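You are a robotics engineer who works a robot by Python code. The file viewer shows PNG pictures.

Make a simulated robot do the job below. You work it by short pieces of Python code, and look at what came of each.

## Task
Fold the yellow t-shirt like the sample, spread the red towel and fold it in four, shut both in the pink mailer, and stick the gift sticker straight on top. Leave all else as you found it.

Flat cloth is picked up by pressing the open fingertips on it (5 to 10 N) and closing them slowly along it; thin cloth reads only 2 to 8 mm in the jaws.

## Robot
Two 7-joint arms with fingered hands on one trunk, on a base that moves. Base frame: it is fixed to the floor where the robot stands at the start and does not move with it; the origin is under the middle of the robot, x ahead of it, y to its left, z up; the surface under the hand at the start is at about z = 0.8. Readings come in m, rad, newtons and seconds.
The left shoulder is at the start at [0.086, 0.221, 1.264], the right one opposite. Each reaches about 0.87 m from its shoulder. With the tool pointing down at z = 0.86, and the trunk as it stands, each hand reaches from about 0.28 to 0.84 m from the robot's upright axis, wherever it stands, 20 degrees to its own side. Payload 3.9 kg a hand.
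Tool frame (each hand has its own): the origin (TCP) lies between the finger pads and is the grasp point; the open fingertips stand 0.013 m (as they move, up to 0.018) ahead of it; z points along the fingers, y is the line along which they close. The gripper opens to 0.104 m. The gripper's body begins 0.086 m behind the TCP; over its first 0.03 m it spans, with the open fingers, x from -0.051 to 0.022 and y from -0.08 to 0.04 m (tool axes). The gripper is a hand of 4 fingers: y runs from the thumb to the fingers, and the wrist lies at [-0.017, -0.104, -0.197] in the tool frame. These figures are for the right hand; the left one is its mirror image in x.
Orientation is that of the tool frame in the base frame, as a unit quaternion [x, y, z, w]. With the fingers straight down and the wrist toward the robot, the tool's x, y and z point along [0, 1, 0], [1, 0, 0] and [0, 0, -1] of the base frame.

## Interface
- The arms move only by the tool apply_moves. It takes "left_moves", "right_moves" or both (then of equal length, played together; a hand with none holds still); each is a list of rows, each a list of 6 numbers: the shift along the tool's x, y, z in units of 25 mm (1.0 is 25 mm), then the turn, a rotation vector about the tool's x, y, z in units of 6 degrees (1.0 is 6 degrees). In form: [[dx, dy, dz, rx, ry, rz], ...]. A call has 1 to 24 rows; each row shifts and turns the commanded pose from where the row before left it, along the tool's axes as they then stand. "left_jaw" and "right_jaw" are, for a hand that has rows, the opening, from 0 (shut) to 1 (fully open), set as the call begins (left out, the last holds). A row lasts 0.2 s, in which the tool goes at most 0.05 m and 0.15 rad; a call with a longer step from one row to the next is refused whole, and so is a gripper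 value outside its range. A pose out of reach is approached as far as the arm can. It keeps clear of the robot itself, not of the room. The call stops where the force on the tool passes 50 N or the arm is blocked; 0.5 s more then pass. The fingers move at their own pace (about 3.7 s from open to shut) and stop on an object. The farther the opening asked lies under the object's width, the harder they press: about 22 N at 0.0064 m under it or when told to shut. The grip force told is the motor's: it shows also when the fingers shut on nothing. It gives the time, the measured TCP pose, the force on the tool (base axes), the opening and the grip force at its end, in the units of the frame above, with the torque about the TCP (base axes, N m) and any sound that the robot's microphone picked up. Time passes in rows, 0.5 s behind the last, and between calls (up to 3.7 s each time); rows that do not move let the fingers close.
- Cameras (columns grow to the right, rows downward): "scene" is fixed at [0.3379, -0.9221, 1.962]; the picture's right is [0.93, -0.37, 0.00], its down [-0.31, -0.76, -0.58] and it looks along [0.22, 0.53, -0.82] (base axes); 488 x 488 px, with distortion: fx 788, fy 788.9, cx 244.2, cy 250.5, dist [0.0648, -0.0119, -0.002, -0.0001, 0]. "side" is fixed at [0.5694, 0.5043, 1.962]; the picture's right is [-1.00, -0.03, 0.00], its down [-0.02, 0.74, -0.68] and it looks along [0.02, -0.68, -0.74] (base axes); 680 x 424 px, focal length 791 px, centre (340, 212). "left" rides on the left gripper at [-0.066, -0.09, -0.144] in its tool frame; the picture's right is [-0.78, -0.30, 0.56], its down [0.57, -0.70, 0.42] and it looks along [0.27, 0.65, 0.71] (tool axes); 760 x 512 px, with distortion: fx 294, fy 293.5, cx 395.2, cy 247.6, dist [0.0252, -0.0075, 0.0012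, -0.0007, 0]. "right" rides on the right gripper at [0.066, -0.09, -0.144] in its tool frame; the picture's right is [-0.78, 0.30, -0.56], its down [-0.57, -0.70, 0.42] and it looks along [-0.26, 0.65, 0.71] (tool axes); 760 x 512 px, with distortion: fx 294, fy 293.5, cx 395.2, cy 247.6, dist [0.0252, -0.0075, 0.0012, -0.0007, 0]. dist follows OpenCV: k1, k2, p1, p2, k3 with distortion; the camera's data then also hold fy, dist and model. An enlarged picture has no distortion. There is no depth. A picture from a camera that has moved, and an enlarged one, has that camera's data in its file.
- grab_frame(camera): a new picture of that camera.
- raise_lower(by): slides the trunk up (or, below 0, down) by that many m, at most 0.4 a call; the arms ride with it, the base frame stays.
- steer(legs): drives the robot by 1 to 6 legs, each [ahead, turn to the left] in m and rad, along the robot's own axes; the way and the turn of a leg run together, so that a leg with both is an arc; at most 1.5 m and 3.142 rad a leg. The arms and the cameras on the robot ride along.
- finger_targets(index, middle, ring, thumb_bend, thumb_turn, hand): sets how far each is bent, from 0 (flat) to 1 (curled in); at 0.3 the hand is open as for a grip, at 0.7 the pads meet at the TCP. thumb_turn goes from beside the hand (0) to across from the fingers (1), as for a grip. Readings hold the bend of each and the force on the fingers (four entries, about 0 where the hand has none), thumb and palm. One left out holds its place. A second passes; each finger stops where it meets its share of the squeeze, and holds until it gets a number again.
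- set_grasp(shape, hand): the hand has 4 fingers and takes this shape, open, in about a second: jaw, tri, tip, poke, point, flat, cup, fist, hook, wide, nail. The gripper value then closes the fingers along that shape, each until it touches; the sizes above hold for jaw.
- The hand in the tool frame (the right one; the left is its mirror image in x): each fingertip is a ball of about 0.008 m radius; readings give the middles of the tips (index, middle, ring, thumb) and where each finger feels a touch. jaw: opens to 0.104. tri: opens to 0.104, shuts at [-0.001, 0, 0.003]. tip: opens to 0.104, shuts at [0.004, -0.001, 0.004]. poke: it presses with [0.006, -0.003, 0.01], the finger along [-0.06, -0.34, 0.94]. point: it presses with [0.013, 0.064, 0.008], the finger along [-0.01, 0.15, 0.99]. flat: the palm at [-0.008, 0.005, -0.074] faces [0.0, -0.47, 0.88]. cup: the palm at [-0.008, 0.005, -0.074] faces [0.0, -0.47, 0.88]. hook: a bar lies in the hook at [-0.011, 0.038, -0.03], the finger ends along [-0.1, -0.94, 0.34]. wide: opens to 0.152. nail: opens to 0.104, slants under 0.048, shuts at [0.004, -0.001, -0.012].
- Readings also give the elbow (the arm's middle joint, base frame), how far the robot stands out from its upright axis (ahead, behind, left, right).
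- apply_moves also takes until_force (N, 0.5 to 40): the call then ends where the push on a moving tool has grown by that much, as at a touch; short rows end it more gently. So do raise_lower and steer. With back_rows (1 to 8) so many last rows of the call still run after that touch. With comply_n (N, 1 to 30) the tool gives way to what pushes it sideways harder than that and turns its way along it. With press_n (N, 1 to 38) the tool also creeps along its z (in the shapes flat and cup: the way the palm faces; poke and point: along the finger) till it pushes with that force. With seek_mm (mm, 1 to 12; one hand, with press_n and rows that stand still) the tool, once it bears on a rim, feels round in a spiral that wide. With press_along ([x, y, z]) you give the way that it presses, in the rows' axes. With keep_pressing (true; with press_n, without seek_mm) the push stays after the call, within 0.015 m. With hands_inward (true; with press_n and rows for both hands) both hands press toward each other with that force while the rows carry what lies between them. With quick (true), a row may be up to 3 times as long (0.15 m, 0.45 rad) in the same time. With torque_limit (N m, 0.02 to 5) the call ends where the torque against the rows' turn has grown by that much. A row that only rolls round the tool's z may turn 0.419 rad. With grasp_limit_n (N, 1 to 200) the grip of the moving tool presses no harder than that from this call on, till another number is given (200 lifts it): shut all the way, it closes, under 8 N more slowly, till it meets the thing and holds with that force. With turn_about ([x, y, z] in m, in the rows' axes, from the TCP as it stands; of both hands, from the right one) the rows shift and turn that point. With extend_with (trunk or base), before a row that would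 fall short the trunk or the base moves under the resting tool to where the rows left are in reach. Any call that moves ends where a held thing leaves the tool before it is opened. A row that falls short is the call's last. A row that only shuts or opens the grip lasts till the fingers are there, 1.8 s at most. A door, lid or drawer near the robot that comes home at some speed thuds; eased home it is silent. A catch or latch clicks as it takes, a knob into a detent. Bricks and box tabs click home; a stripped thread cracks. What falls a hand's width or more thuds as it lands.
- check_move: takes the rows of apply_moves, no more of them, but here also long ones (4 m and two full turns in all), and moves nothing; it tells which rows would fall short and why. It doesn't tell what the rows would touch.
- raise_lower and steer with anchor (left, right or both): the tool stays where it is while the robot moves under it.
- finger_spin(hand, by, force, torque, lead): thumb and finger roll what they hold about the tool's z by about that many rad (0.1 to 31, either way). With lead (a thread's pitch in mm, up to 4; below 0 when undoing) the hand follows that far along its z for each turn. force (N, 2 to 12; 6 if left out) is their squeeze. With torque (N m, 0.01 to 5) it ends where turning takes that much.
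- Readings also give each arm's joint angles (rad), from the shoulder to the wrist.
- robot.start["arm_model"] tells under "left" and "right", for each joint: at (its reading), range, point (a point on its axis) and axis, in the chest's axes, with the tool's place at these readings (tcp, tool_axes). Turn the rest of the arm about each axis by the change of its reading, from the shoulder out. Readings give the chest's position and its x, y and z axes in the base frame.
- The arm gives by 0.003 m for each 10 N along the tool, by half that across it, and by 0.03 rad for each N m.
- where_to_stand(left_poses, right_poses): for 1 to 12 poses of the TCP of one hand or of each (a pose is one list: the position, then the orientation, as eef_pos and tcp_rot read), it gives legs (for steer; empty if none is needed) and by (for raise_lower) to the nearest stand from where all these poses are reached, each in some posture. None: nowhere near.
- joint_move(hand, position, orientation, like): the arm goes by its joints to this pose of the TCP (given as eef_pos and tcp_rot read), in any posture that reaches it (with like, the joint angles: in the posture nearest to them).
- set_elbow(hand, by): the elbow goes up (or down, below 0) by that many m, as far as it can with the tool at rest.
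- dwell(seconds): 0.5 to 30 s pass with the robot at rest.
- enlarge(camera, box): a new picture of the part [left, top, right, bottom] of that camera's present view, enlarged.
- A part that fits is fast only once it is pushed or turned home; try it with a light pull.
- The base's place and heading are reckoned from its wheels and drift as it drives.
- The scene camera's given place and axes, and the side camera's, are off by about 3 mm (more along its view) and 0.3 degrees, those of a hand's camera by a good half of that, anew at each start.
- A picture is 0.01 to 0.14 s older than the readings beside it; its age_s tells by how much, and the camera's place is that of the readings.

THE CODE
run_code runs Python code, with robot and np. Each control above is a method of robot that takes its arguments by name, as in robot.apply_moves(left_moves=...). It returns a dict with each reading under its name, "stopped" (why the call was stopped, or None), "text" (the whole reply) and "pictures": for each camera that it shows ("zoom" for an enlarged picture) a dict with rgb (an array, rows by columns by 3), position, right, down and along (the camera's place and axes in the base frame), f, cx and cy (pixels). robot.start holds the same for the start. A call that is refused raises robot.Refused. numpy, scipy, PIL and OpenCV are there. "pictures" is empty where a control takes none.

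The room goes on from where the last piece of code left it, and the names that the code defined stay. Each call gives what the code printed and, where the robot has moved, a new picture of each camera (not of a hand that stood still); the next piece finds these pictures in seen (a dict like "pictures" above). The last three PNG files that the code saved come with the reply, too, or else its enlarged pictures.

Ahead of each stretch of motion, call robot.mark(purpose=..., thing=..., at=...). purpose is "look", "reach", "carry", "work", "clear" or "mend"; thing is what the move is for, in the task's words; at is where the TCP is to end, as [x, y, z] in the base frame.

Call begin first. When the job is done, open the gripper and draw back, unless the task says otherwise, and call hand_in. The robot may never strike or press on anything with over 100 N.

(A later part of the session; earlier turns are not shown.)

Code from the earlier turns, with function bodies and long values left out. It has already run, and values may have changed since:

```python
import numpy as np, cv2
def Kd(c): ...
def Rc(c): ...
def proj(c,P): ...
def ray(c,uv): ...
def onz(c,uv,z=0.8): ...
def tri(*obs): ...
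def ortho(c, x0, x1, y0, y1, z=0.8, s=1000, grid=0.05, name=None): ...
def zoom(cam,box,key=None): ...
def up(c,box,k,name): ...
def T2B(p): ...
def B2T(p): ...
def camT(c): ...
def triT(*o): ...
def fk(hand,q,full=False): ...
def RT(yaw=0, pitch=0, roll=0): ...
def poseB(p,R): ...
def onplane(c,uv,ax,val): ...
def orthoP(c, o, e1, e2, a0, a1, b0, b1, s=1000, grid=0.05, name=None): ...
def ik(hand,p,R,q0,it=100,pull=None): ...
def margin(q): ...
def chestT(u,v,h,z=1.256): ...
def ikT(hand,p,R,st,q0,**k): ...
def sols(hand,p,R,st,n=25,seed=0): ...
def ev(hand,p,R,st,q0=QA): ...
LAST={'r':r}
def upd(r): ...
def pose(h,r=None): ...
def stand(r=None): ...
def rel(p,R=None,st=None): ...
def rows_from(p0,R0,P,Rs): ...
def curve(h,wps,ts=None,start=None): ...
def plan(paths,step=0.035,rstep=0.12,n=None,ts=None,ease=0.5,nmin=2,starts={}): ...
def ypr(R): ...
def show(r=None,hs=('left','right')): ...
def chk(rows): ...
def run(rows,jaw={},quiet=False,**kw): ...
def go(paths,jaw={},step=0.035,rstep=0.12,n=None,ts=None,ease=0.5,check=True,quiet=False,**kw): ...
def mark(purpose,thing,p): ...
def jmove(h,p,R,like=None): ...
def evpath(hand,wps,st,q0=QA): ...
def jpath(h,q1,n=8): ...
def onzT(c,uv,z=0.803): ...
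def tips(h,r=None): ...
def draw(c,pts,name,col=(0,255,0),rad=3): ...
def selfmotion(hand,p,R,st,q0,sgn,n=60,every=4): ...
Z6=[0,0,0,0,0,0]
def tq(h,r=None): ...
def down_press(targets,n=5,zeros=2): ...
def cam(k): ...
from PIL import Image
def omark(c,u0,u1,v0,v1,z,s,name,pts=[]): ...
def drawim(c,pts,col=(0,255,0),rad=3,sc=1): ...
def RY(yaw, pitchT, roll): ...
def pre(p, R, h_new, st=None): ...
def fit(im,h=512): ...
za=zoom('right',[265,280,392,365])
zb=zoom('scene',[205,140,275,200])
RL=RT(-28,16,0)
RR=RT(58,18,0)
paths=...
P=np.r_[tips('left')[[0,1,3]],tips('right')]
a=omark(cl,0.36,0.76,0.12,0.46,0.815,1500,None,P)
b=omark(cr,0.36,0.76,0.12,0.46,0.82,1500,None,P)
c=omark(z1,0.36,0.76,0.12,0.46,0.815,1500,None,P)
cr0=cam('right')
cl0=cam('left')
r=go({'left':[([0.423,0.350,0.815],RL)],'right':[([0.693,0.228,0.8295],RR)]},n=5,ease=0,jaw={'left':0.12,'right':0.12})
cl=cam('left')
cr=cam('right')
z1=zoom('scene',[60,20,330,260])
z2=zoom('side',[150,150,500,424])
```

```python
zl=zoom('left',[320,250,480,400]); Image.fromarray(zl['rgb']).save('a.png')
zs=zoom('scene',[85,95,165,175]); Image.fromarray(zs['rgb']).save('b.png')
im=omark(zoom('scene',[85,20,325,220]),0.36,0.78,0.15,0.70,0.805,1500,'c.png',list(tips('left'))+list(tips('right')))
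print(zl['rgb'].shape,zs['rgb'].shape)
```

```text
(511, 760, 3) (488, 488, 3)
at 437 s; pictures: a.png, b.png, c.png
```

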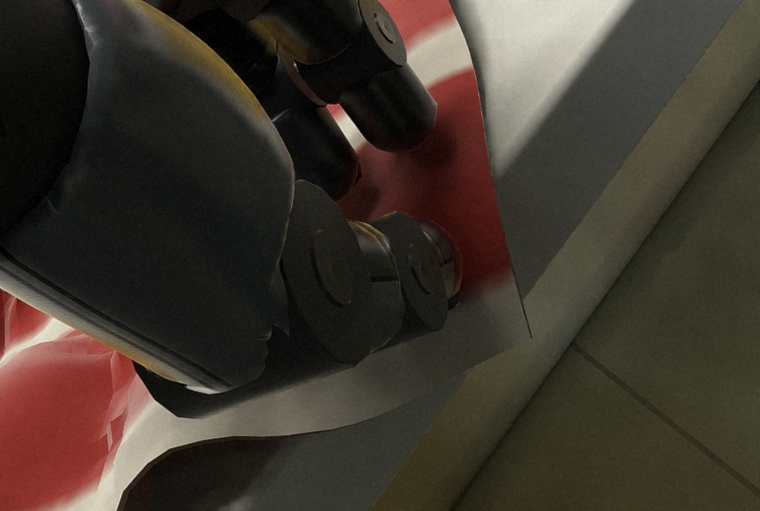

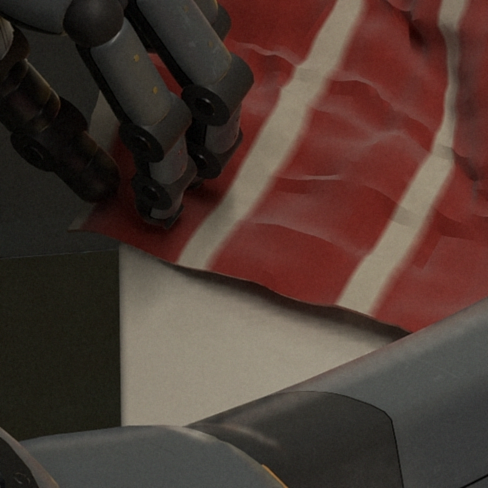

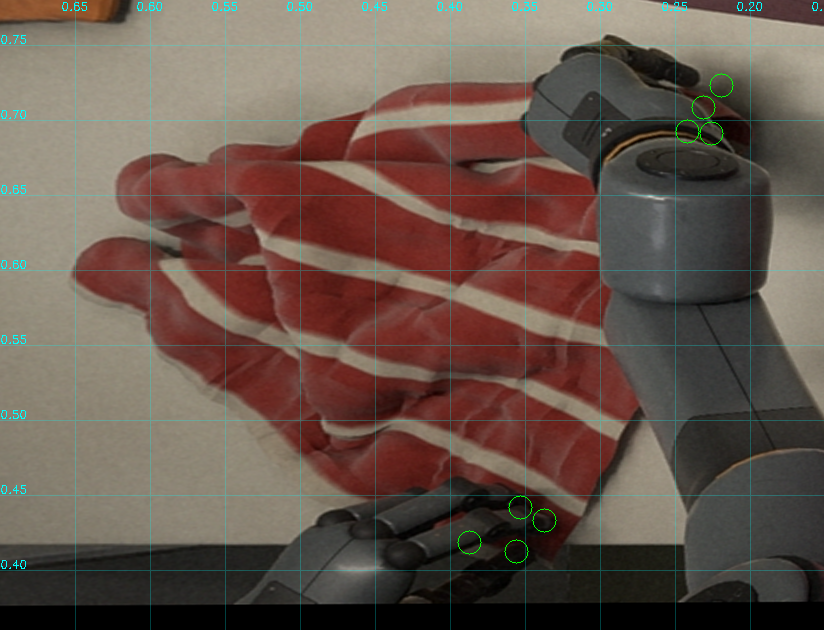

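```python
print('B',triT((zl,(530,338)),(zs,(68,229))))
print('stripe2 a',triT((zl,(471,67)),(zs,(177,262))))
print('stripe2 b',triT((zl,(461,25)),(zs,(208,270))))
print('stripe1 inner',triT((zl,(514,275)),(zs,(80,228))))
for uv in [(530,338),(465,370),(400,402),(330,432),(250,437),(180,450),(130,490)]:
    print(uv,[onzT(zl,uv,z).round(3) for z in (0.795,0.805,0.815)])
print('table edge',[onzT(zl,uv,0.80).round(3) for uv in [(495,178),(560,100),(640,5)]], onzT(zs,(120,300),0.80).round(3))
```

```text
B (array([0.3993, 0.352 , 0.786 ]), [0.0017, 0.0017])
stripe2 a (array([0.4371, 0.318 , 0.802 ]), [0.002, 0.002])
stripe2 b (array([0.447 , 0.3115, 0.8034]), [0.0015, 0.0015])
stripe1 inner (array([0.4042, 0.3454, 0.7929]), [0.0017, 0.0017])
(530, 338) [array([[0.393, 0.353, 0.795]]), array([[0.385, 0.353, 0.805]]), array([[0.376, 0.353, 0.815]])]
(465, 370) [array([[0.4  , 0.364, 0.795]]), array([[0.391, 0.363, 0.805]]), array([[0.382, 0.362, 0.815]])]
(400, 402) [array([[0.408, 0.375, 0.795]]), array([[0.398, 0.373, 0.805]]), array([[0.388, 0.372, 0.815]])]
(330, 432) [array([[0.416, 0.388, 0.795]]), array([[0.406, 0.385, 0.805]]), array([[0.396, 0.382, 0.815]])]
(250, 437) [array([[0.432, 0.4  , 0.795]]), array([[0.421, 0.396, 0.805]]), array([[0.409, 0.393, 0.815]])]
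(180, 450) [array([[0.446, 0.413, 0.795]]), array([[0.434, 0.408, 0.805]]), array([[0.421, 0.404, 0.815]])]
(130, 490) [array([[0.451, 0.426, 0.795]]), array([[0.438, 0.42 , 0.805]]), array([[0.425, 0.415, 0.815]])]
table edge [array([[0.417, 0.335, 0.8  ]]), array([[0.416, 0.316, 0.8  ]]), array([[0.414, 0.293, 0.8  ]])] [[0.417 0.303 0.8  ]]
at 437 s; pictures: none, as the robot has not moved
```

```python
pL,RL=pose('left'); pR,RR=pose('right')
tgt=np.array([0.461,0.357,0.824]); Rt=RT(2,3,0)
mark('mend','red towel',tgt)
r=go({'left':[(pL+[0.002,0,0.022],RT(-24,14,0)),((0.452,0.356,0.848),RT(-4,5,0)),(tgt+[0,0,0.006],Rt)],'right':[(pR,RR)]},jaw={'left':0.5,'right':0.0},n=8,quiet=True)
if r is not None:
    show(r); print(tips('left').round(3))
    zl=zoom('left',[280,190,520,400]); Image.fromarray(zl['rgb']).save('a.png')
    zr=zoom('right',[280,220,520,420]); Image.fromarray(zr['rgb']).save('b.png')
```

```text
left [0.4608 0.3566 0.8292] (np.float64(2.2), array([ 0.044,  0.003, -0.999])) F [ 0.3 -0.2  0.3] w 0.0505 g 0.1 ff [0.1, 0.0, 0.0, 0.0, 0.1, 0.0] elb [0.26 0.7  1.04] q [ 0.22  0.83 -1.4   2.27 -0.36 -1.47  1.6 ]
right [0.6929 0.2283 0.8289] (np.float64(58.2), array([ 0.158,  0.257, -0.953])) F [ 0.2 -0.3  0.3] w 0.0 g 21.8 ff [0.0, 0.0, 0.0, 0.0, 0.0, 0.0] elb [ 0.4  -0.12  1.16] q [ 0.92  0.96 -1.57  1.68  0.77 -0.04  0.39]
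   left joints allow a turn about the tool's z of : [1.92, -1.222]
   right joints allow a turn about the tool's z of : [2.094, -5.236]
t 438.7 stand [ 0.121  0.289 -0.156  1.252]
[[0.495 0.348 0.827]
 [0.494 0.369 0.827]
 [0.45  0.386 0.882]
 [0.426 0.355 0.825]]
at 439 s; pictures: scene, right, left, side, a.png, b.png
```

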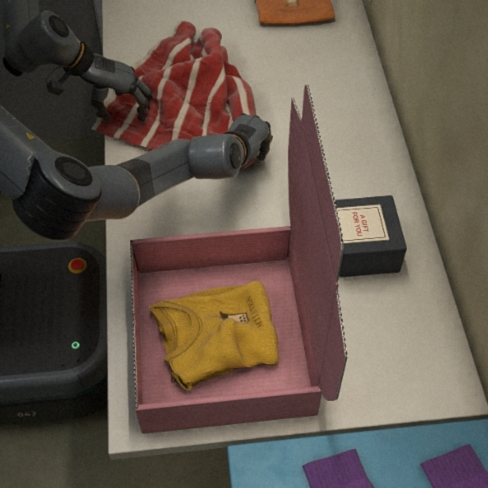

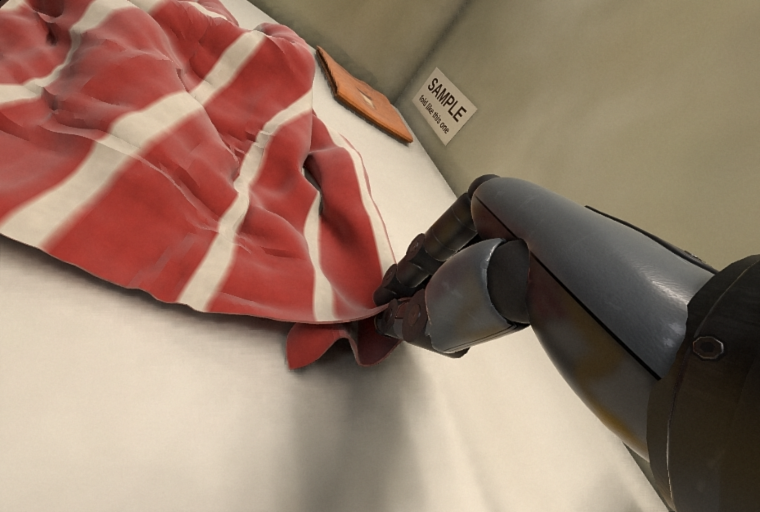

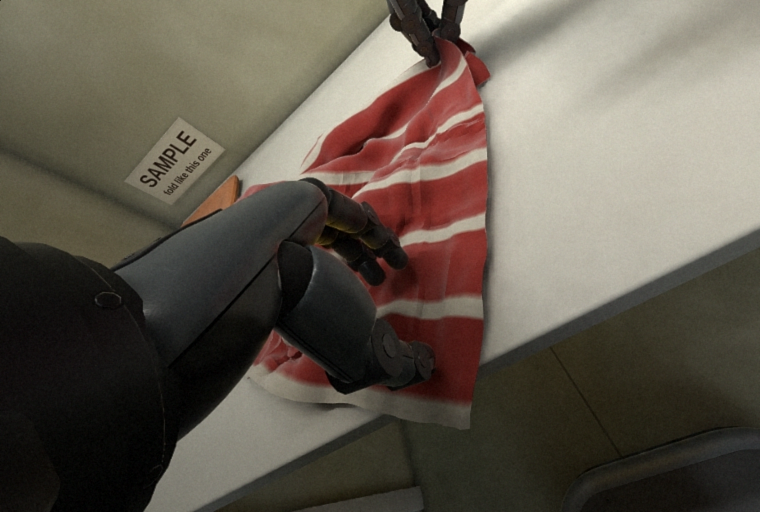

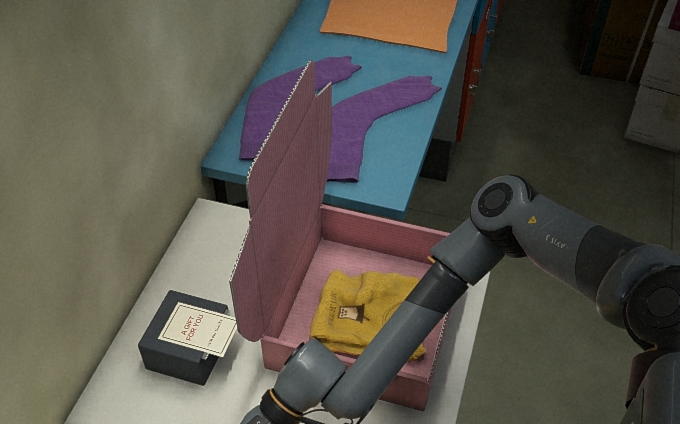

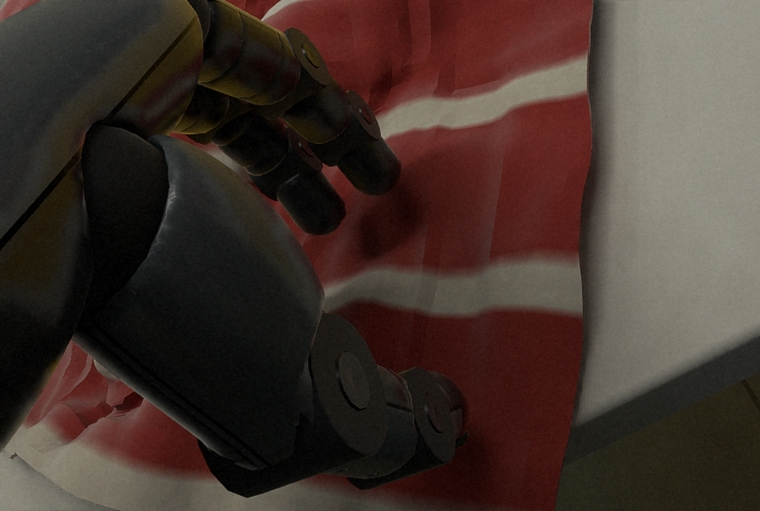

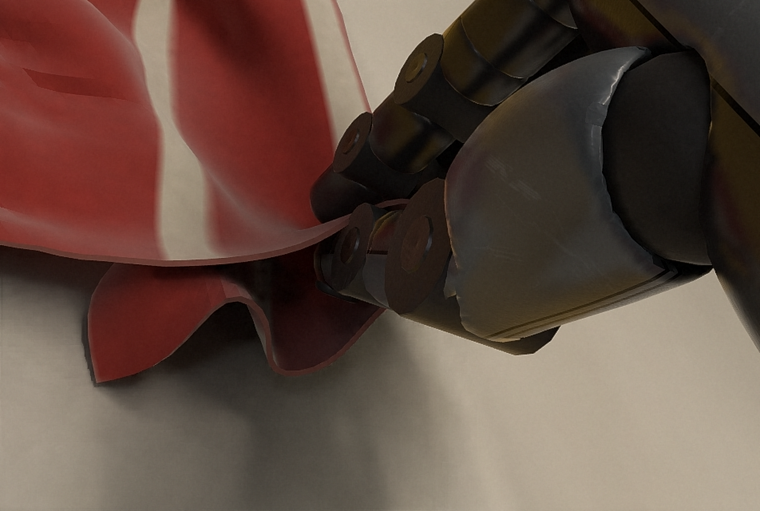

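```python
zl=zoom('left',[230,230,530,450]); Image.fromarray(zl['rgb']).save('a.png')
zs=zoom('scene',[80,80,165,165]); Image.fromarray(zs['rgb']).save('b.png')
```

```text
at 439 s; pictures: a.png, b.png
```

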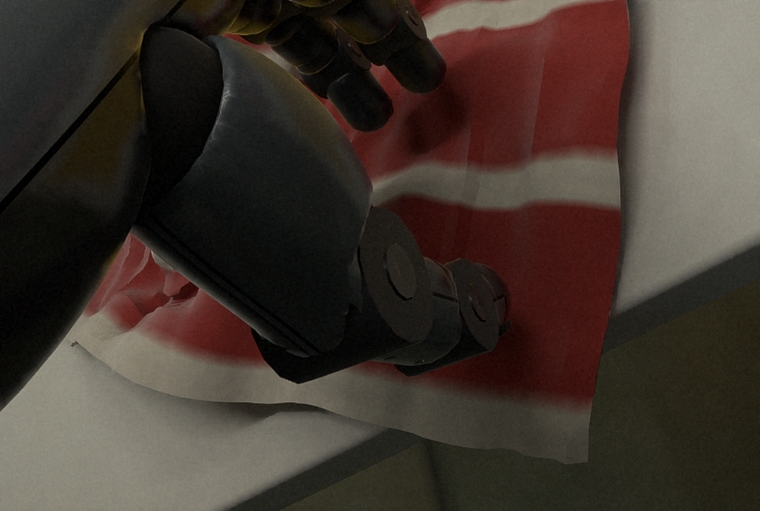

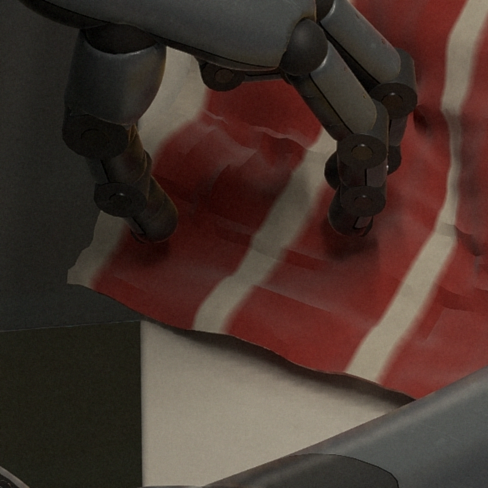

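```python
print('B',triT((zl,(588,461)),(zs,(67,281))))
print('s1 inner',triT((zl,(592,405)),(zs,(92,288))))
print('s2 a',triT((zl,(621,207)),(zs,(192,330))))
print('s2 b',triT((zl,(617,155)),(zs,(220,333))))
for uv in [(588,461),(500,452),(400,430),(320,407),(200,398),(130,380),(75,342)]:
    print(uv,[onzT(zl,uv,z).round(3) for z in (0.805,0.815,0.825)])
print('scene side edge',[onzT(zs,uv,0.815).round(3) for uv in [(67,281),(85,245),(100,212),(160,70)]])
```

```text
B (array([0.3931, 0.3516, 0.7974]), [0.0024, 0.0024])
s1 inner (array([0.4022, 0.3448, 0.8001]), [0.0025, 0.0025])
s2 a (array([0.4373, 0.3172, 0.8046]), [0.0028, 0.0028])
s2 b (array([0.4474, 0.3112, 0.8087]), [0.0031, 0.0031])
(588, 461) [array([[0.394, 0.35 , 0.805]]), array([[0.392, 0.346, 0.815]]), array([[0.391, 0.342, 0.825]])]
(500, 452) [array([[0.402, 0.37 , 0.805]]), array([[0.4  , 0.365, 0.815]]), array([[0.398, 0.36 , 0.825]])]
(400, 430) [array([[0.416, 0.395, 0.805]]), array([[0.413, 0.389, 0.815]]), array([[0.41 , 0.382, 0.825]])]
(320, 407) [array([[0.431, 0.42 , 0.805]]), array([[0.427, 0.412, 0.815]]), array([[0.423, 0.403, 0.825]])]
(200, 398) [array([[0.451, 0.467, 0.805]]), array([[0.446, 0.456, 0.815]]), array([[0.44 , 0.445, 0.825]])]
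(130, 380) [array([[0.47 , 0.501, 0.805]]), array([[0.463, 0.488, 0.815]]), array([[0.457, 0.475, 0.825]])]
(75, 342) [array([[0.497, 0.535, 0.805]]), array([[0.489, 0.52 , 0.815]]), array([[0.481, 0.505, 0.825]])]
scene side edge [array([[0.394, 0.332, 0.815]]), array([[0.4  , 0.349, 0.815]]), array([[0.405, 0.365, 0.815]]), array([[0.427, 0.433, 0.815]])]
at 439 s; pictures: none, as the robot has not moved
```

```python
Rt=RT(2,3,0)
mark('reach','red towel',(0.475,0.357,0.816))
r=down_press({'left':((0.4605,0.355,0.8185),Rt)},n=6,zeros=3); show(r,('left',))
f=B2T(np.array(r['left_wrist_force']))
if f[2]>3:
    rows={'left':[[0,0.014/7/0.025,0,0,0,0]]*7}
    r=run(rows,jaw={'left':0.16},press_n=6,quiet=True); show(r,('left',)); print(tips('left').round(3))
    zl=zoom('left',[280,190,520,400]); Image.fromarray(zl['rgb']).save('a.png')
    zs=zoom('scene',[80,70,180,170]); Image.fromarray(zs['rgb']).save('b.png')
```

```text
left [0.4609 0.3545 0.8144] (np.float64(1.7), array([ 0.052, -0.004, -0.999])) F [0.2 0.4 6.8] w 0.0519 g 0.1 ff [0.0, 0.0, 0.0, 0.0, 0.5, 0.0] elb [0.26 0.7  1.04] q [ 0.21  0.82 -1.41  2.22 -0.39 -1.42  1.61]
   left_mean force : [0.34, 0.23, 5.76]
   left_touch : [None, None, None, [-0.0044, -0.039, 0.0126]]
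   right_mean force : [-0.01, -0.18, 0.47]
   left joints allow a turn about the tool's z of : [2.094, -1.396]
t 440.1 stand [ 0.121  0.289 -0.156  1.252]
left [0.4751 0.355  0.8122] (np.float64(1.7), array([ 0.062, -0.003, -0.998])) F [0.6 0.1 5.1] w 0.0093 g 1.7 ff [0.0, 0.0, 0.1, 0.0, 1.7, 0.1] elb [0.26 0.7  1.04] q [ 0.22  0.81 -1.38  2.2  -0.36 -1.4   1.61]
   left_touch : [None, None, None, [-0.0041, -0.0103, 0.0114]]
   left joints allow a turn about the tool's z of : [2.094, -1.396]
t 442.1 stand [ 0.121  0.289 -0.156  1.252]
[[0.484 0.347 0.81 ]
 [0.487 0.366 0.81 ]
 [0.465 0.384 0.873]
 [0.466 0.354 0.811]]
at 442 s; pictures: scene, left, side, a.png, b.png
```

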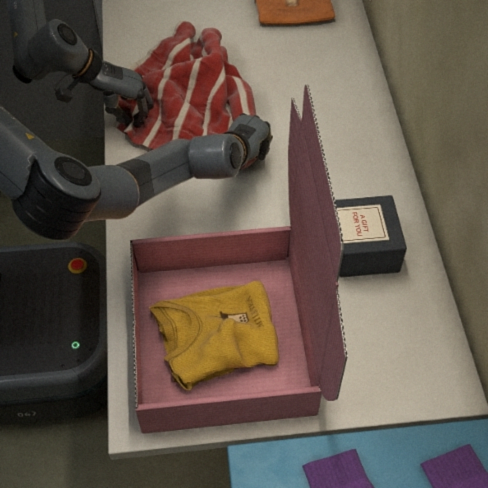

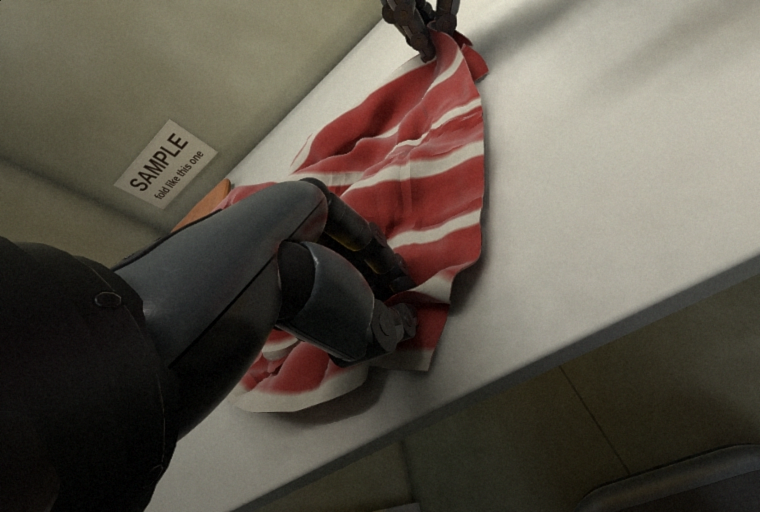

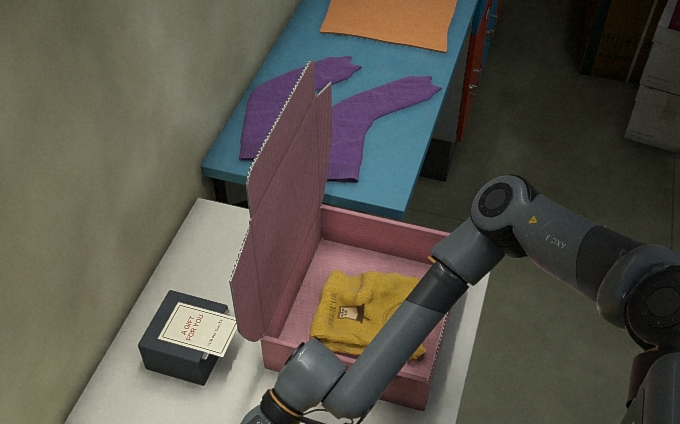

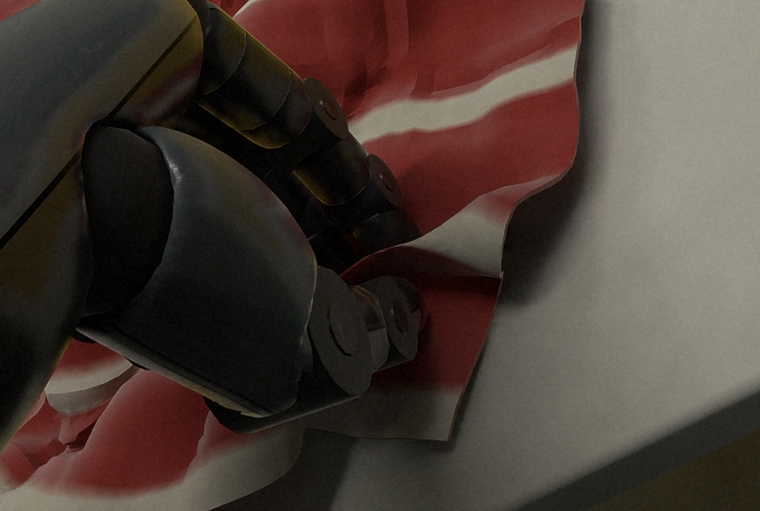

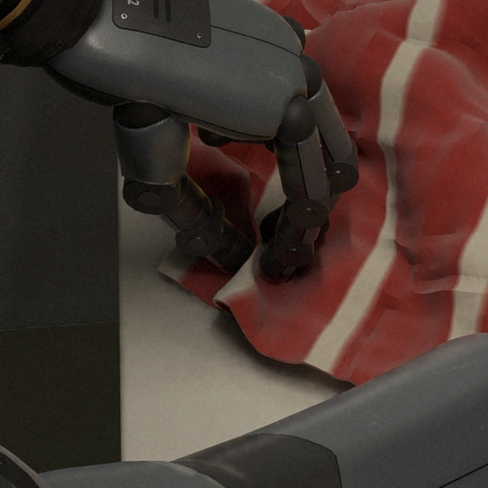

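```python
pL,RL=pose('left'); pR,RR=pose('right')
def pair(mid,ang,d):
    e=np.array([np.cos(np.radians(ang)),np.sin(np.radians(ang)),0])
    return np.array(mid)-e*d/2, np.array(mid)+e*d/2
print((pL+pR)/2,np.degrees(np.arctan2(*(pR-pL)[[1,0]])),np.linalg.norm(pR-pL))
W=[((0.586,0.295,0.90),-30,0.250,(2,3),(58,16)),((0.62,0.33,1.03),-48,0.250,(-14,8),(42,16)),((0.68,0.35,1.16),-70,0.250,(-30,16),(20,20)),((0.75,0.355,1.26),-90,0.250,(-42,26),(0,26))]
LW=[];RW=[]
for mid,ang,d,(yl,pl),(yr,pr) in W:
    a,b=pair(mid,ang,d); LW.append((a,RY(yl,pl,0))); RW.append((b,RY(yr,pr,0) if yr<30 else RT(yr,pr,0)))
rows=plan({'left':LW,'right':RW},step=0.035); print(len(rows['left'])); print(chk(rows))
```

```text
[0.584  0.2915 0.8209] -30.268051449745556 0.25263481549461864
22
left hand would fall short: row 7, 8, 9, 10, 11, 12, 13, 14, 15 (row 7: the arm would meet the robot's body; short by 0.006 m and 0.017 rad; another posture of the arm reaches the last pose; with extend_with the robot looks for a place from which the rows are in reach)
at 442 s; pictures: scene, side
```

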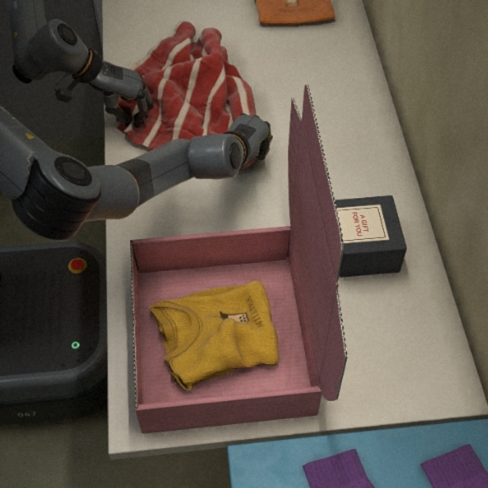

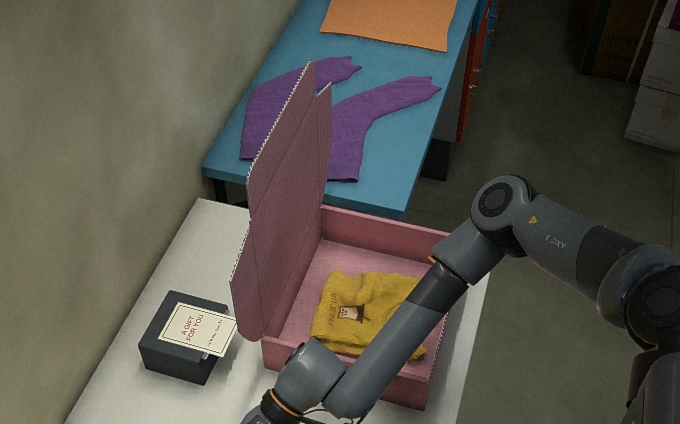

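```python
W=[((0.60,0.30,0.885),-34,0.250,(-3,3),(55,16)),((0.67,0.335,0.99),-55,0.250,(-18,6),(35,16)),((0.73,0.35,1.12),-78,0.250,(-34,14),(12,18)),((0.78,0.355,1.25),-90,0.250,(-42,26),(0,26))]
LW=[];RW=[]
for mid,ang,d,(yl,pl),(yr,pr) in W:
    a,b=pair(mid,ang,d); LW.append((a,RY(yl,pl,0))); RW.append((b,RY(yr,pr,0) if yr<30 else RT(yr,pr,0)))
rows=plan({'left':LW,'right':RW},step=0.035); print(len(rows['left'])); print(chk(rows))
st=stand()
evpath('left',LW,st,np.array(LAST['r']['left_joint angles'])); evpath('right',RW,st,np.array(LAST['r']['right_joint angles']))
```

```text
21
every row is in reach
   left [0.496 0.37  0.885] e0.000 m0.17 j4 axis0.25 elb[0.15 0.63 0.99] q[-0.2  0.5 -0.9  2.3 -0.4 -1.4  0.9]
   left [0.598 0.437 0.99 ] e0.000 m0.06 j4 axis0.41 elb[0.27 0.75 1.11] q[ 0.2  1.1 -0.6  2.5  0.4 -1.2  0.9]
   left [0.704 0.472 1.12 ] e0.000 m0.28 j4 axis0.50 elb[0.32 0.77 1.23] q[ 0.7  1.4 -0.6  2.2  1.  -0.9  0.5]
   left [0.78 0.48 1.25] e0.000 m0.55 j4 axis0.52 elb[0.37 0.75 1.27] q[ 1.   1.3 -0.6  2.   1.3 -0.9  0.1]
   right [0.704 0.23  0.885] e0.000 m0.69 j4 axis0.48 elb[ 0.37 -0.13  1.13] q[ 0.7  0.9 -1.1  1.8  1.  -0.4  0. ]
   right [0.742 0.233 0.99 ] e0.000 m0.58 j4 axis0.47 elb[ 0.38 -0.11  1.11] q[ 0.7  0.8 -0.8  1.9  0.6 -0.8  0.6]
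   right [0.756 0.228 1.12 ] e0.000 m0.49 j4 axis0.47 elb[ 0.43 -0.1   1.18] q[ 1.   0.9 -0.9  2.   0.5 -1.3  1.1]
   right [0.78 0.23 1.25] e0.000 m0.55 j4 axis0.47 elb[ 0.45 -0.09  1.27] q[ 1.3  0.9 -1.   2.   0.6 -1.4  1.3]
at 442 s; pictures: scene, side
```

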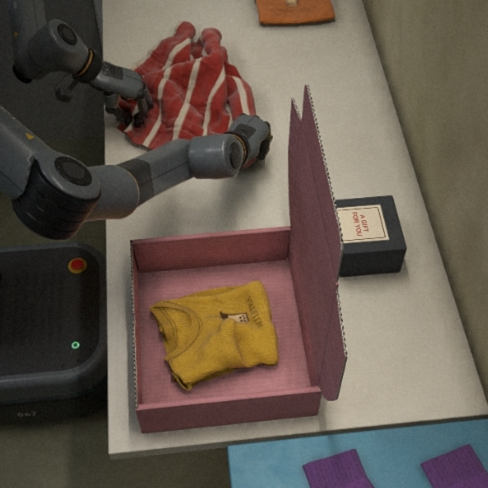

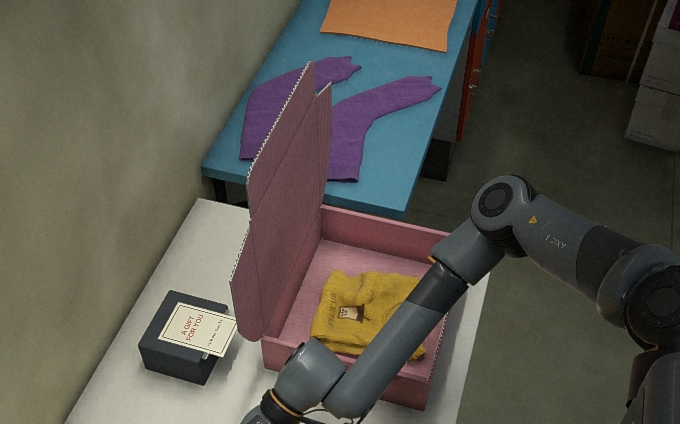

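```python
mark('work','red towel',LW[-1][0])
rows={h:[Z6]*2+v for h,v in rows.items()}
r=run(rows,jaw={'left':0.0,'right':0.0})
z1=zoom('scene',[60,0,400,300]); Image.fromarray(z1['rgb']).save('a.png')
```

```text
left [0.7819 0.4795 1.247 ] (np.float64(-44.9), array([ 0.436,  0.007, -0.9  ])) F [ 0.3 -0.   0.3] w 0.0013 g 21.7 ff [0.0, 0.0, 0.0, 0.0, 0.1, 0.0] elb [0.37 0.76 1.28] q [ 1.08  1.35 -0.71  1.97  1.28 -0.9   0.14]
right [0.7795 0.2292 1.2502] (np.float64(-0.3), array([ 0.442, -0.002, -0.897])) F [ 0.2 -0.1  0.7] w 0.0 g 21.9 ff [0.0, 0.0, 0.1, 0.1, 0.1, 0.0] elb [ 0.46 -0.08  1.26] q [ 1.29  0.89 -0.96  1.96  0.55 -1.44  1.26]
   left joints allow a turn about the tool's z of : [3.142, -2.618]
   right joints allow a turn about the tool's z of : [1.745, -3.84]
t 447.4 stand [ 0.121  0.289 -0.156  1.25 ]
at 449 s; pictures: scene, right, left, side, a.png
```

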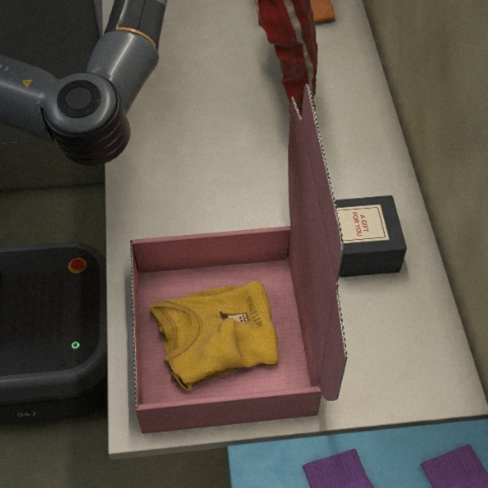

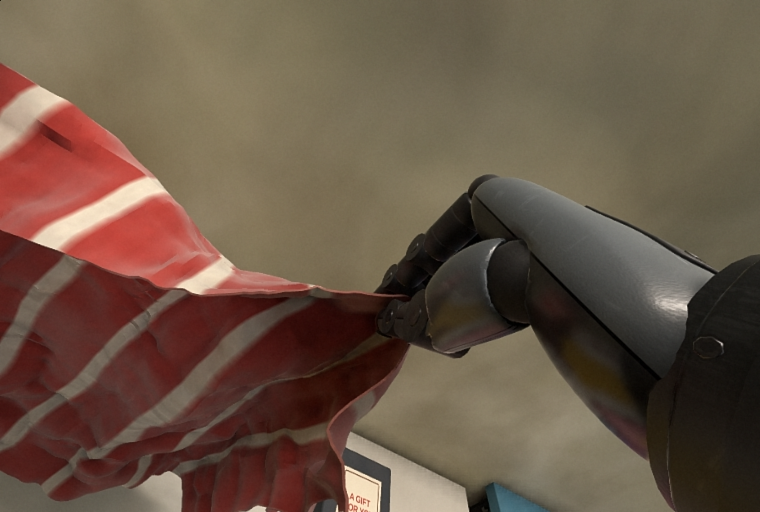

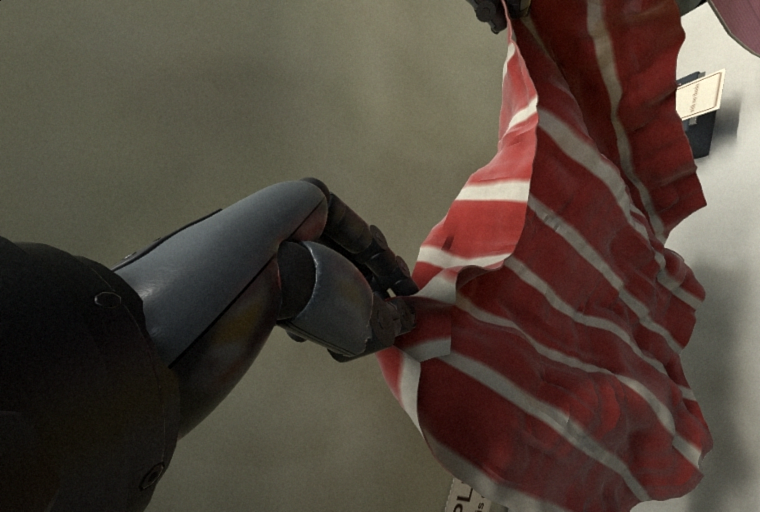

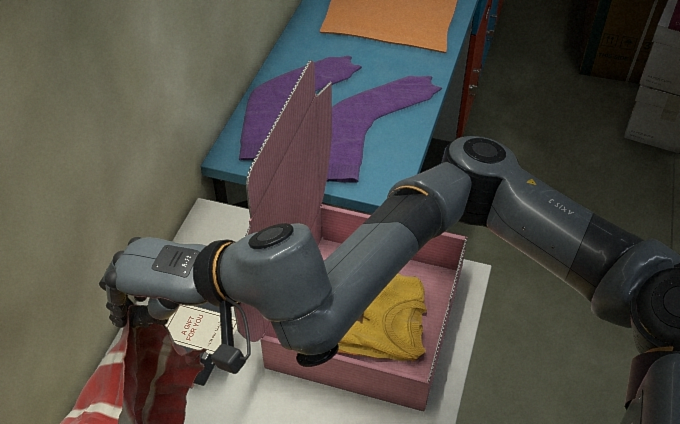

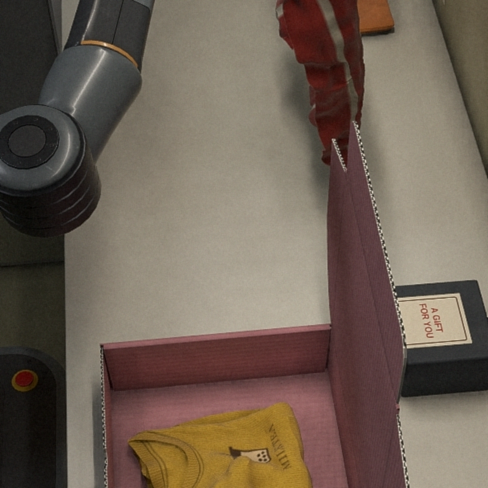

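```python
zl=zoom('left',[440,0,760,512]); Image.fromarray(np.clip(zl['rgb']*1.5,0,255).astype('uint8')).save('a.png')
zs=zoom('scene',[230,0,360,130]); Image.fromarray(np.clip(zs['rgb']*1.3,0,255).astype('uint8')).save('b.png')
zr=zoom('right',[0,250,460,512]); Image.fromarray(np.clip(zr['rgb']*1.2,0,255).astype('uint8')).save('c.png')
```

```text
at 450 s; pictures: a.png, b.png, c.png
```

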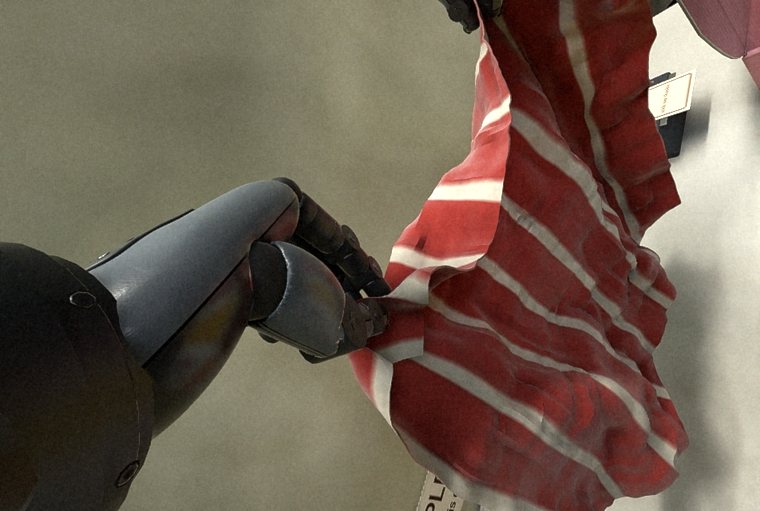

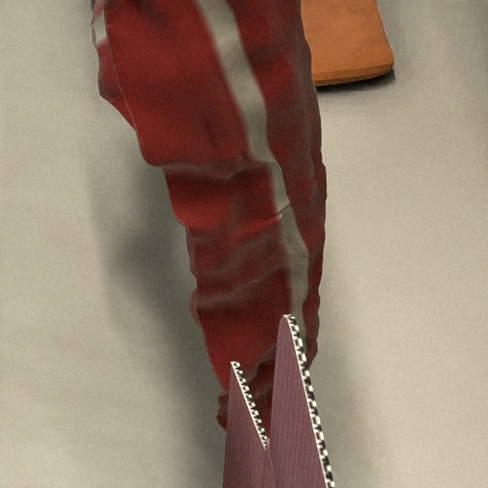

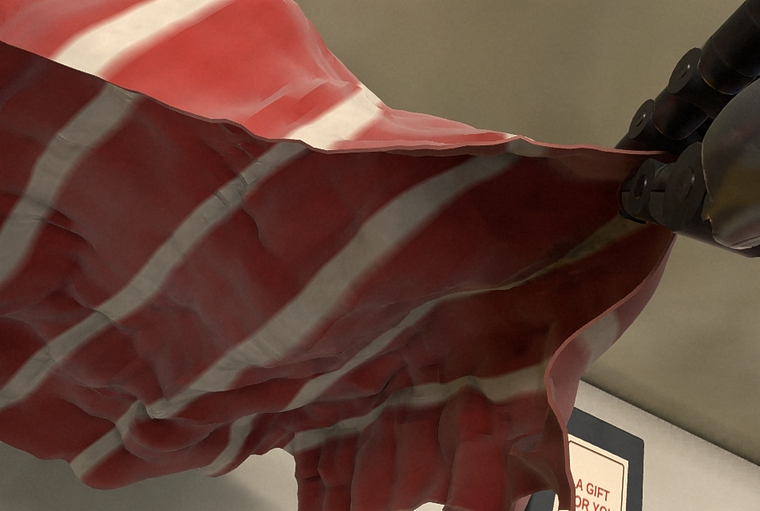

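```python
print('C',triT((zl,(680,203)),(zs,(222,428))))
print('A?',triT((zl,(655,28)),(zs,(147,163))))
print('stripe7 bottom',triT((zl,(640,238)),(zr,(293,447))))
print('stripe5 bottom',triT((zl,(676,302)),(zr,(80,480))))
print('stripe6 bottom',triT((zl,(645,250)),(zr,(207,472))))
print('s4 top',triT((zl,(502,196)),(zr,(120,87))), 's5 top', triT((zl,(510,108)),(zr,(295,142))))
print('s3 top',triT((zl,(476,258)),(zr,(0,42))))
for uv in [(680,203),(676,302),(668,398),(688,445),(678,475),(620,500)]:
    print(uv,[onzT(zl,uv,z).round(3) for z in (0.85,0.9,0.95)])
```

```text
C (array([0.7739, 0.2243, 0.9232]), [0.0045, 0.0045])
A? (array([0.7263, 0.1846, 1.1247]), [0.0042, 0.0042])
stripe7 bottom (array([0.8237, 0.2481, 0.8885]), [0.003, 0.003])
stripe5 bottom (array([0.7757, 0.3374, 0.8973]), [0.0034, 0.0034])
stripe6 bottom (array([0.7896, 0.2877, 0.931 ]), [0.0096, 0.0096])
s4 top (array([0.7622, 0.3746, 1.1902]), [0.0035, 0.0035]) s5 top (array([0.7507, 0.3248, 1.217 ]), [0.0035, 0.0035])
s3 top (array([0.7765, 0.4149, 1.1748]), [0.0093, 0.0093])
(680, 203) [array([[0.808, 0.176, 0.85 ]]), array([[0.788, 0.209, 0.9  ]]), array([[0.768, 0.242, 0.95 ]])]
(676, 302) [array([[0.797, 0.321, 0.85 ]]), array([[0.778, 0.338, 0.9  ]]), array([[0.76 , 0.356, 0.95 ]])]
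(668, 398) [array([[0.792, 0.436, 0.85 ]]), array([[0.774, 0.442, 0.9  ]]), array([[0.756, 0.448, 0.95 ]])]
(688, 445) [array([[0.772, 0.477, 0.85 ]]), array([[0.756, 0.478, 0.9  ]]), array([[0.74, 0.48, 0.95]])]
(678, 475) [array([[0.776, 0.509, 0.85 ]]), array([[0.76 , 0.507, 0.9  ]]), array([[0.743, 0.505, 0.95 ]])]
(620, 500) [array([[0.819, 0.56 , 0.85 ]]), array([[0.798, 0.553, 0.9  ]]), array([[0.777, 0.545, 0.95 ]])]
at 450 s; pictures: none, as the robot has not moved
```

```python
LW=[((0.87,0.455,1.225),RY(-42,28,0)),((0.875,0.45,1.17),RY(-42,28,0)),((0.80,0.468,1.075),RY(-42,22,0)),((0.72,0.482,1.0),RY(-42,16,0))]
RW=[((0.855,0.205,1.24),RY(15,28,0)),((0.86,0.20,1.19),RY(22,28,0)),((0.78,0.218,1.095),RY(26,24,0)),((0.695,0.232,1.015),RY(28,20,0))]
mark('work','red towel',LW[-1][0])
rows=plan({'left':LW,'right':RW},step=0.03,ts=[0.28,0.44,0.73,1.0]); print(len(rows['left'])); t=chk(rows); print(t)
if 'short' not in t:
    r=run(rows)
    z1=zoom('scene',[100,0,380,240]); Image.fromarray(z1['rgb']).save('a.png')
```

```text
21
every row is in reach
left [0.7181 0.4824 0.9998] (np.float64(-43.1), array([ 0.272, -0.002, -0.962])) F [0.5 0.  0.4] w 0.0013 g 22.4 ff [0.1, 0.1, 0.0, 0.0, 0.1, 0.1] elb [0.32 0.77 1.2 ] q [ 0.6   1.32 -0.85  2.1   0.87 -0.63  0.32]
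right [0.6939 0.2324 1.0151] (np.float64(29.5), array([ 0.342,  0.003, -0.94 ])) F [ 0.3 -0.4  0.7] w 0.0 g 21.6 ff [0.0, 0.0, 0.0, 0.1, 0.0, 0.0] elb [ 0.38 -0.14  1.16] q [ 0.82  1.02 -1.15  2.17  0.24 -0.99  1.05]
   left joints allow a turn about the tool's z of : [3.491, -1.92]
   right joints allow a turn about the tool's z of : [1.745, -4.014]
t 454.4 stand [ 0.121  0.289 -0.156  1.252]
at 455 s; pictures: scene, right, left, side, a.png
```

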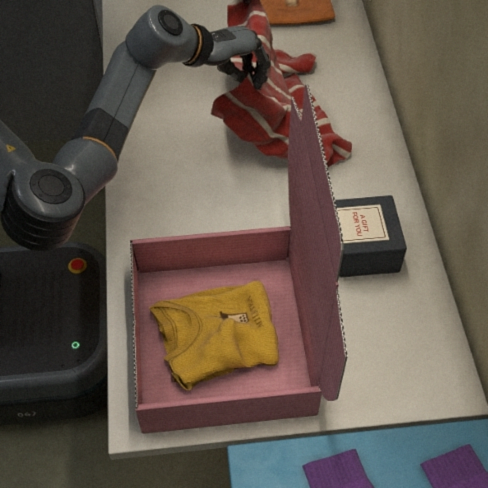

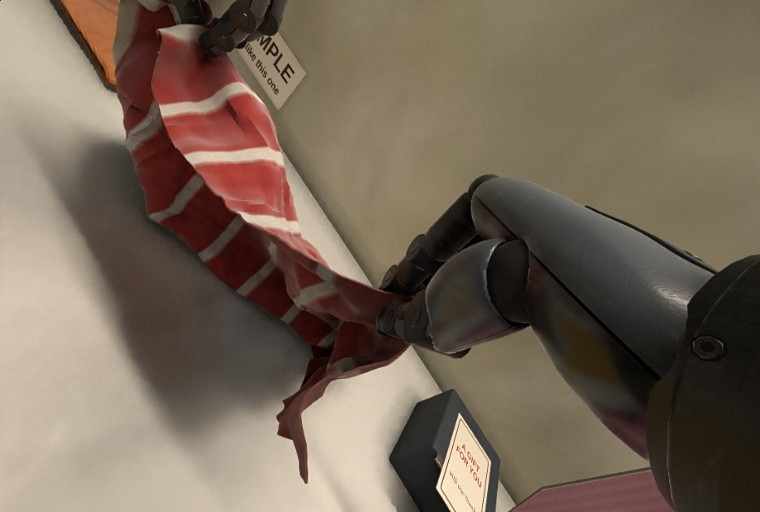

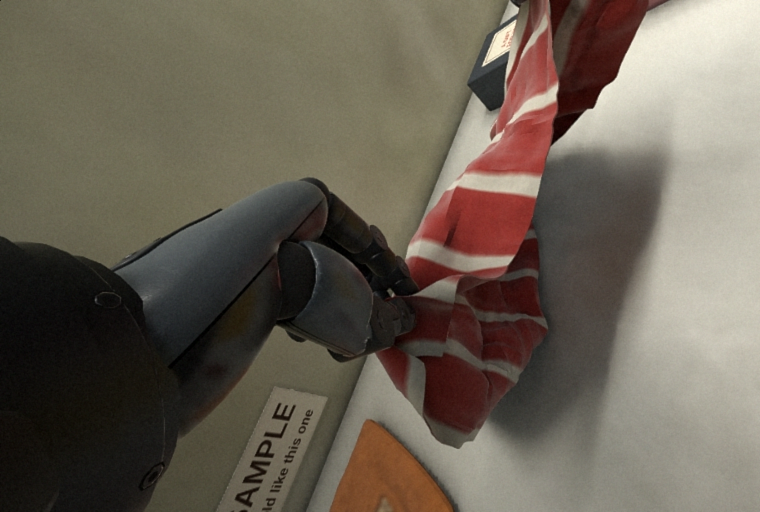

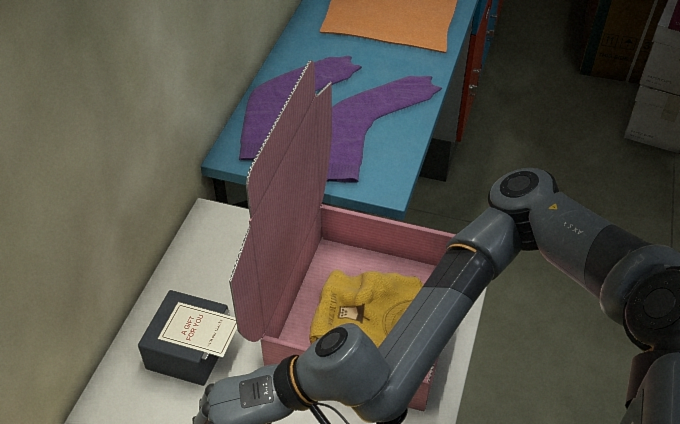

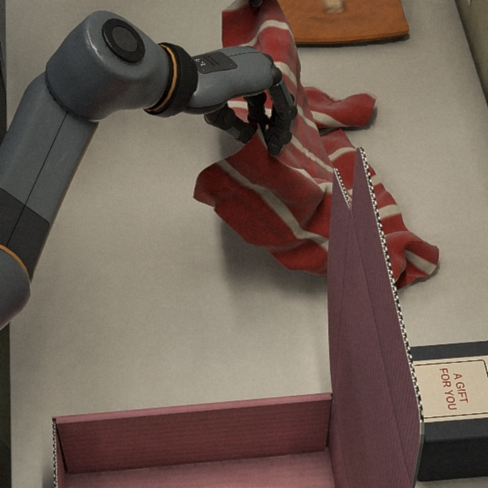

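```python
LW=[((0.635,0.49,0.925),RY(-42,10,0)),((0.56,0.492,0.865),RY(-42,6,0))]
RW=[((0.605,0.24,0.94),RY(28,16,0)),((0.525,0.242,0.878),RY(28,14,0))]
mark('work','red towel',LW[-1][0])
rows=plan({'left':LW,'right':RW},step=0.028); print(len(rows['left'])); t=chk(rows); print(t)
if 'short' not in t:
    r=run(rows)
    z1=zoom('scene',[90,0,370,230]); Image.fromarray(z1['rgb']).save('a.png')
    omark(z1,0.38,0.98,0.05,0.65,0.805,1300,'b.png',list(tips('left'))+list(tips('right')))
```

```text
10
every row is in reach
left [0.561  0.4915 0.8645] (np.float64(-42.1), array([ 0.107, -0.002, -0.994])) F [0.4 0.2 0.1] w 0.0013 g 22.7 ff [0.1, 0.0, 0.1, 0.0, 0.0, 0.0] elb [0.23 0.79 1.18] q [ 0.09  1.39 -0.84  2.28  0.45 -0.51  0.54]
right [0.5246 0.2419 0.8786] (np.float64(28.6), array([ 0.239, -0.003, -0.971])) F [ 0.3 -0.   0.2] w 0.0 g 21.4 ff [0.1, 0.0, 0.0, 0.0, 0.0, 0.0] elb [ 0.3  -0.15  1.1 ] q [ 0.44  0.99 -1.4   2.31 -0.29 -1.08  1.25]
   left joints allow a turn about the tool's z of : [0.349, -2.443]
   right joints allow a turn about the tool's z of : [1.745, -1.571]
t 457.0 stand [ 0.121  0.289 -0.156  1.252]
at 457 s; pictures: scene, right, left, side, a.png, b.png
```

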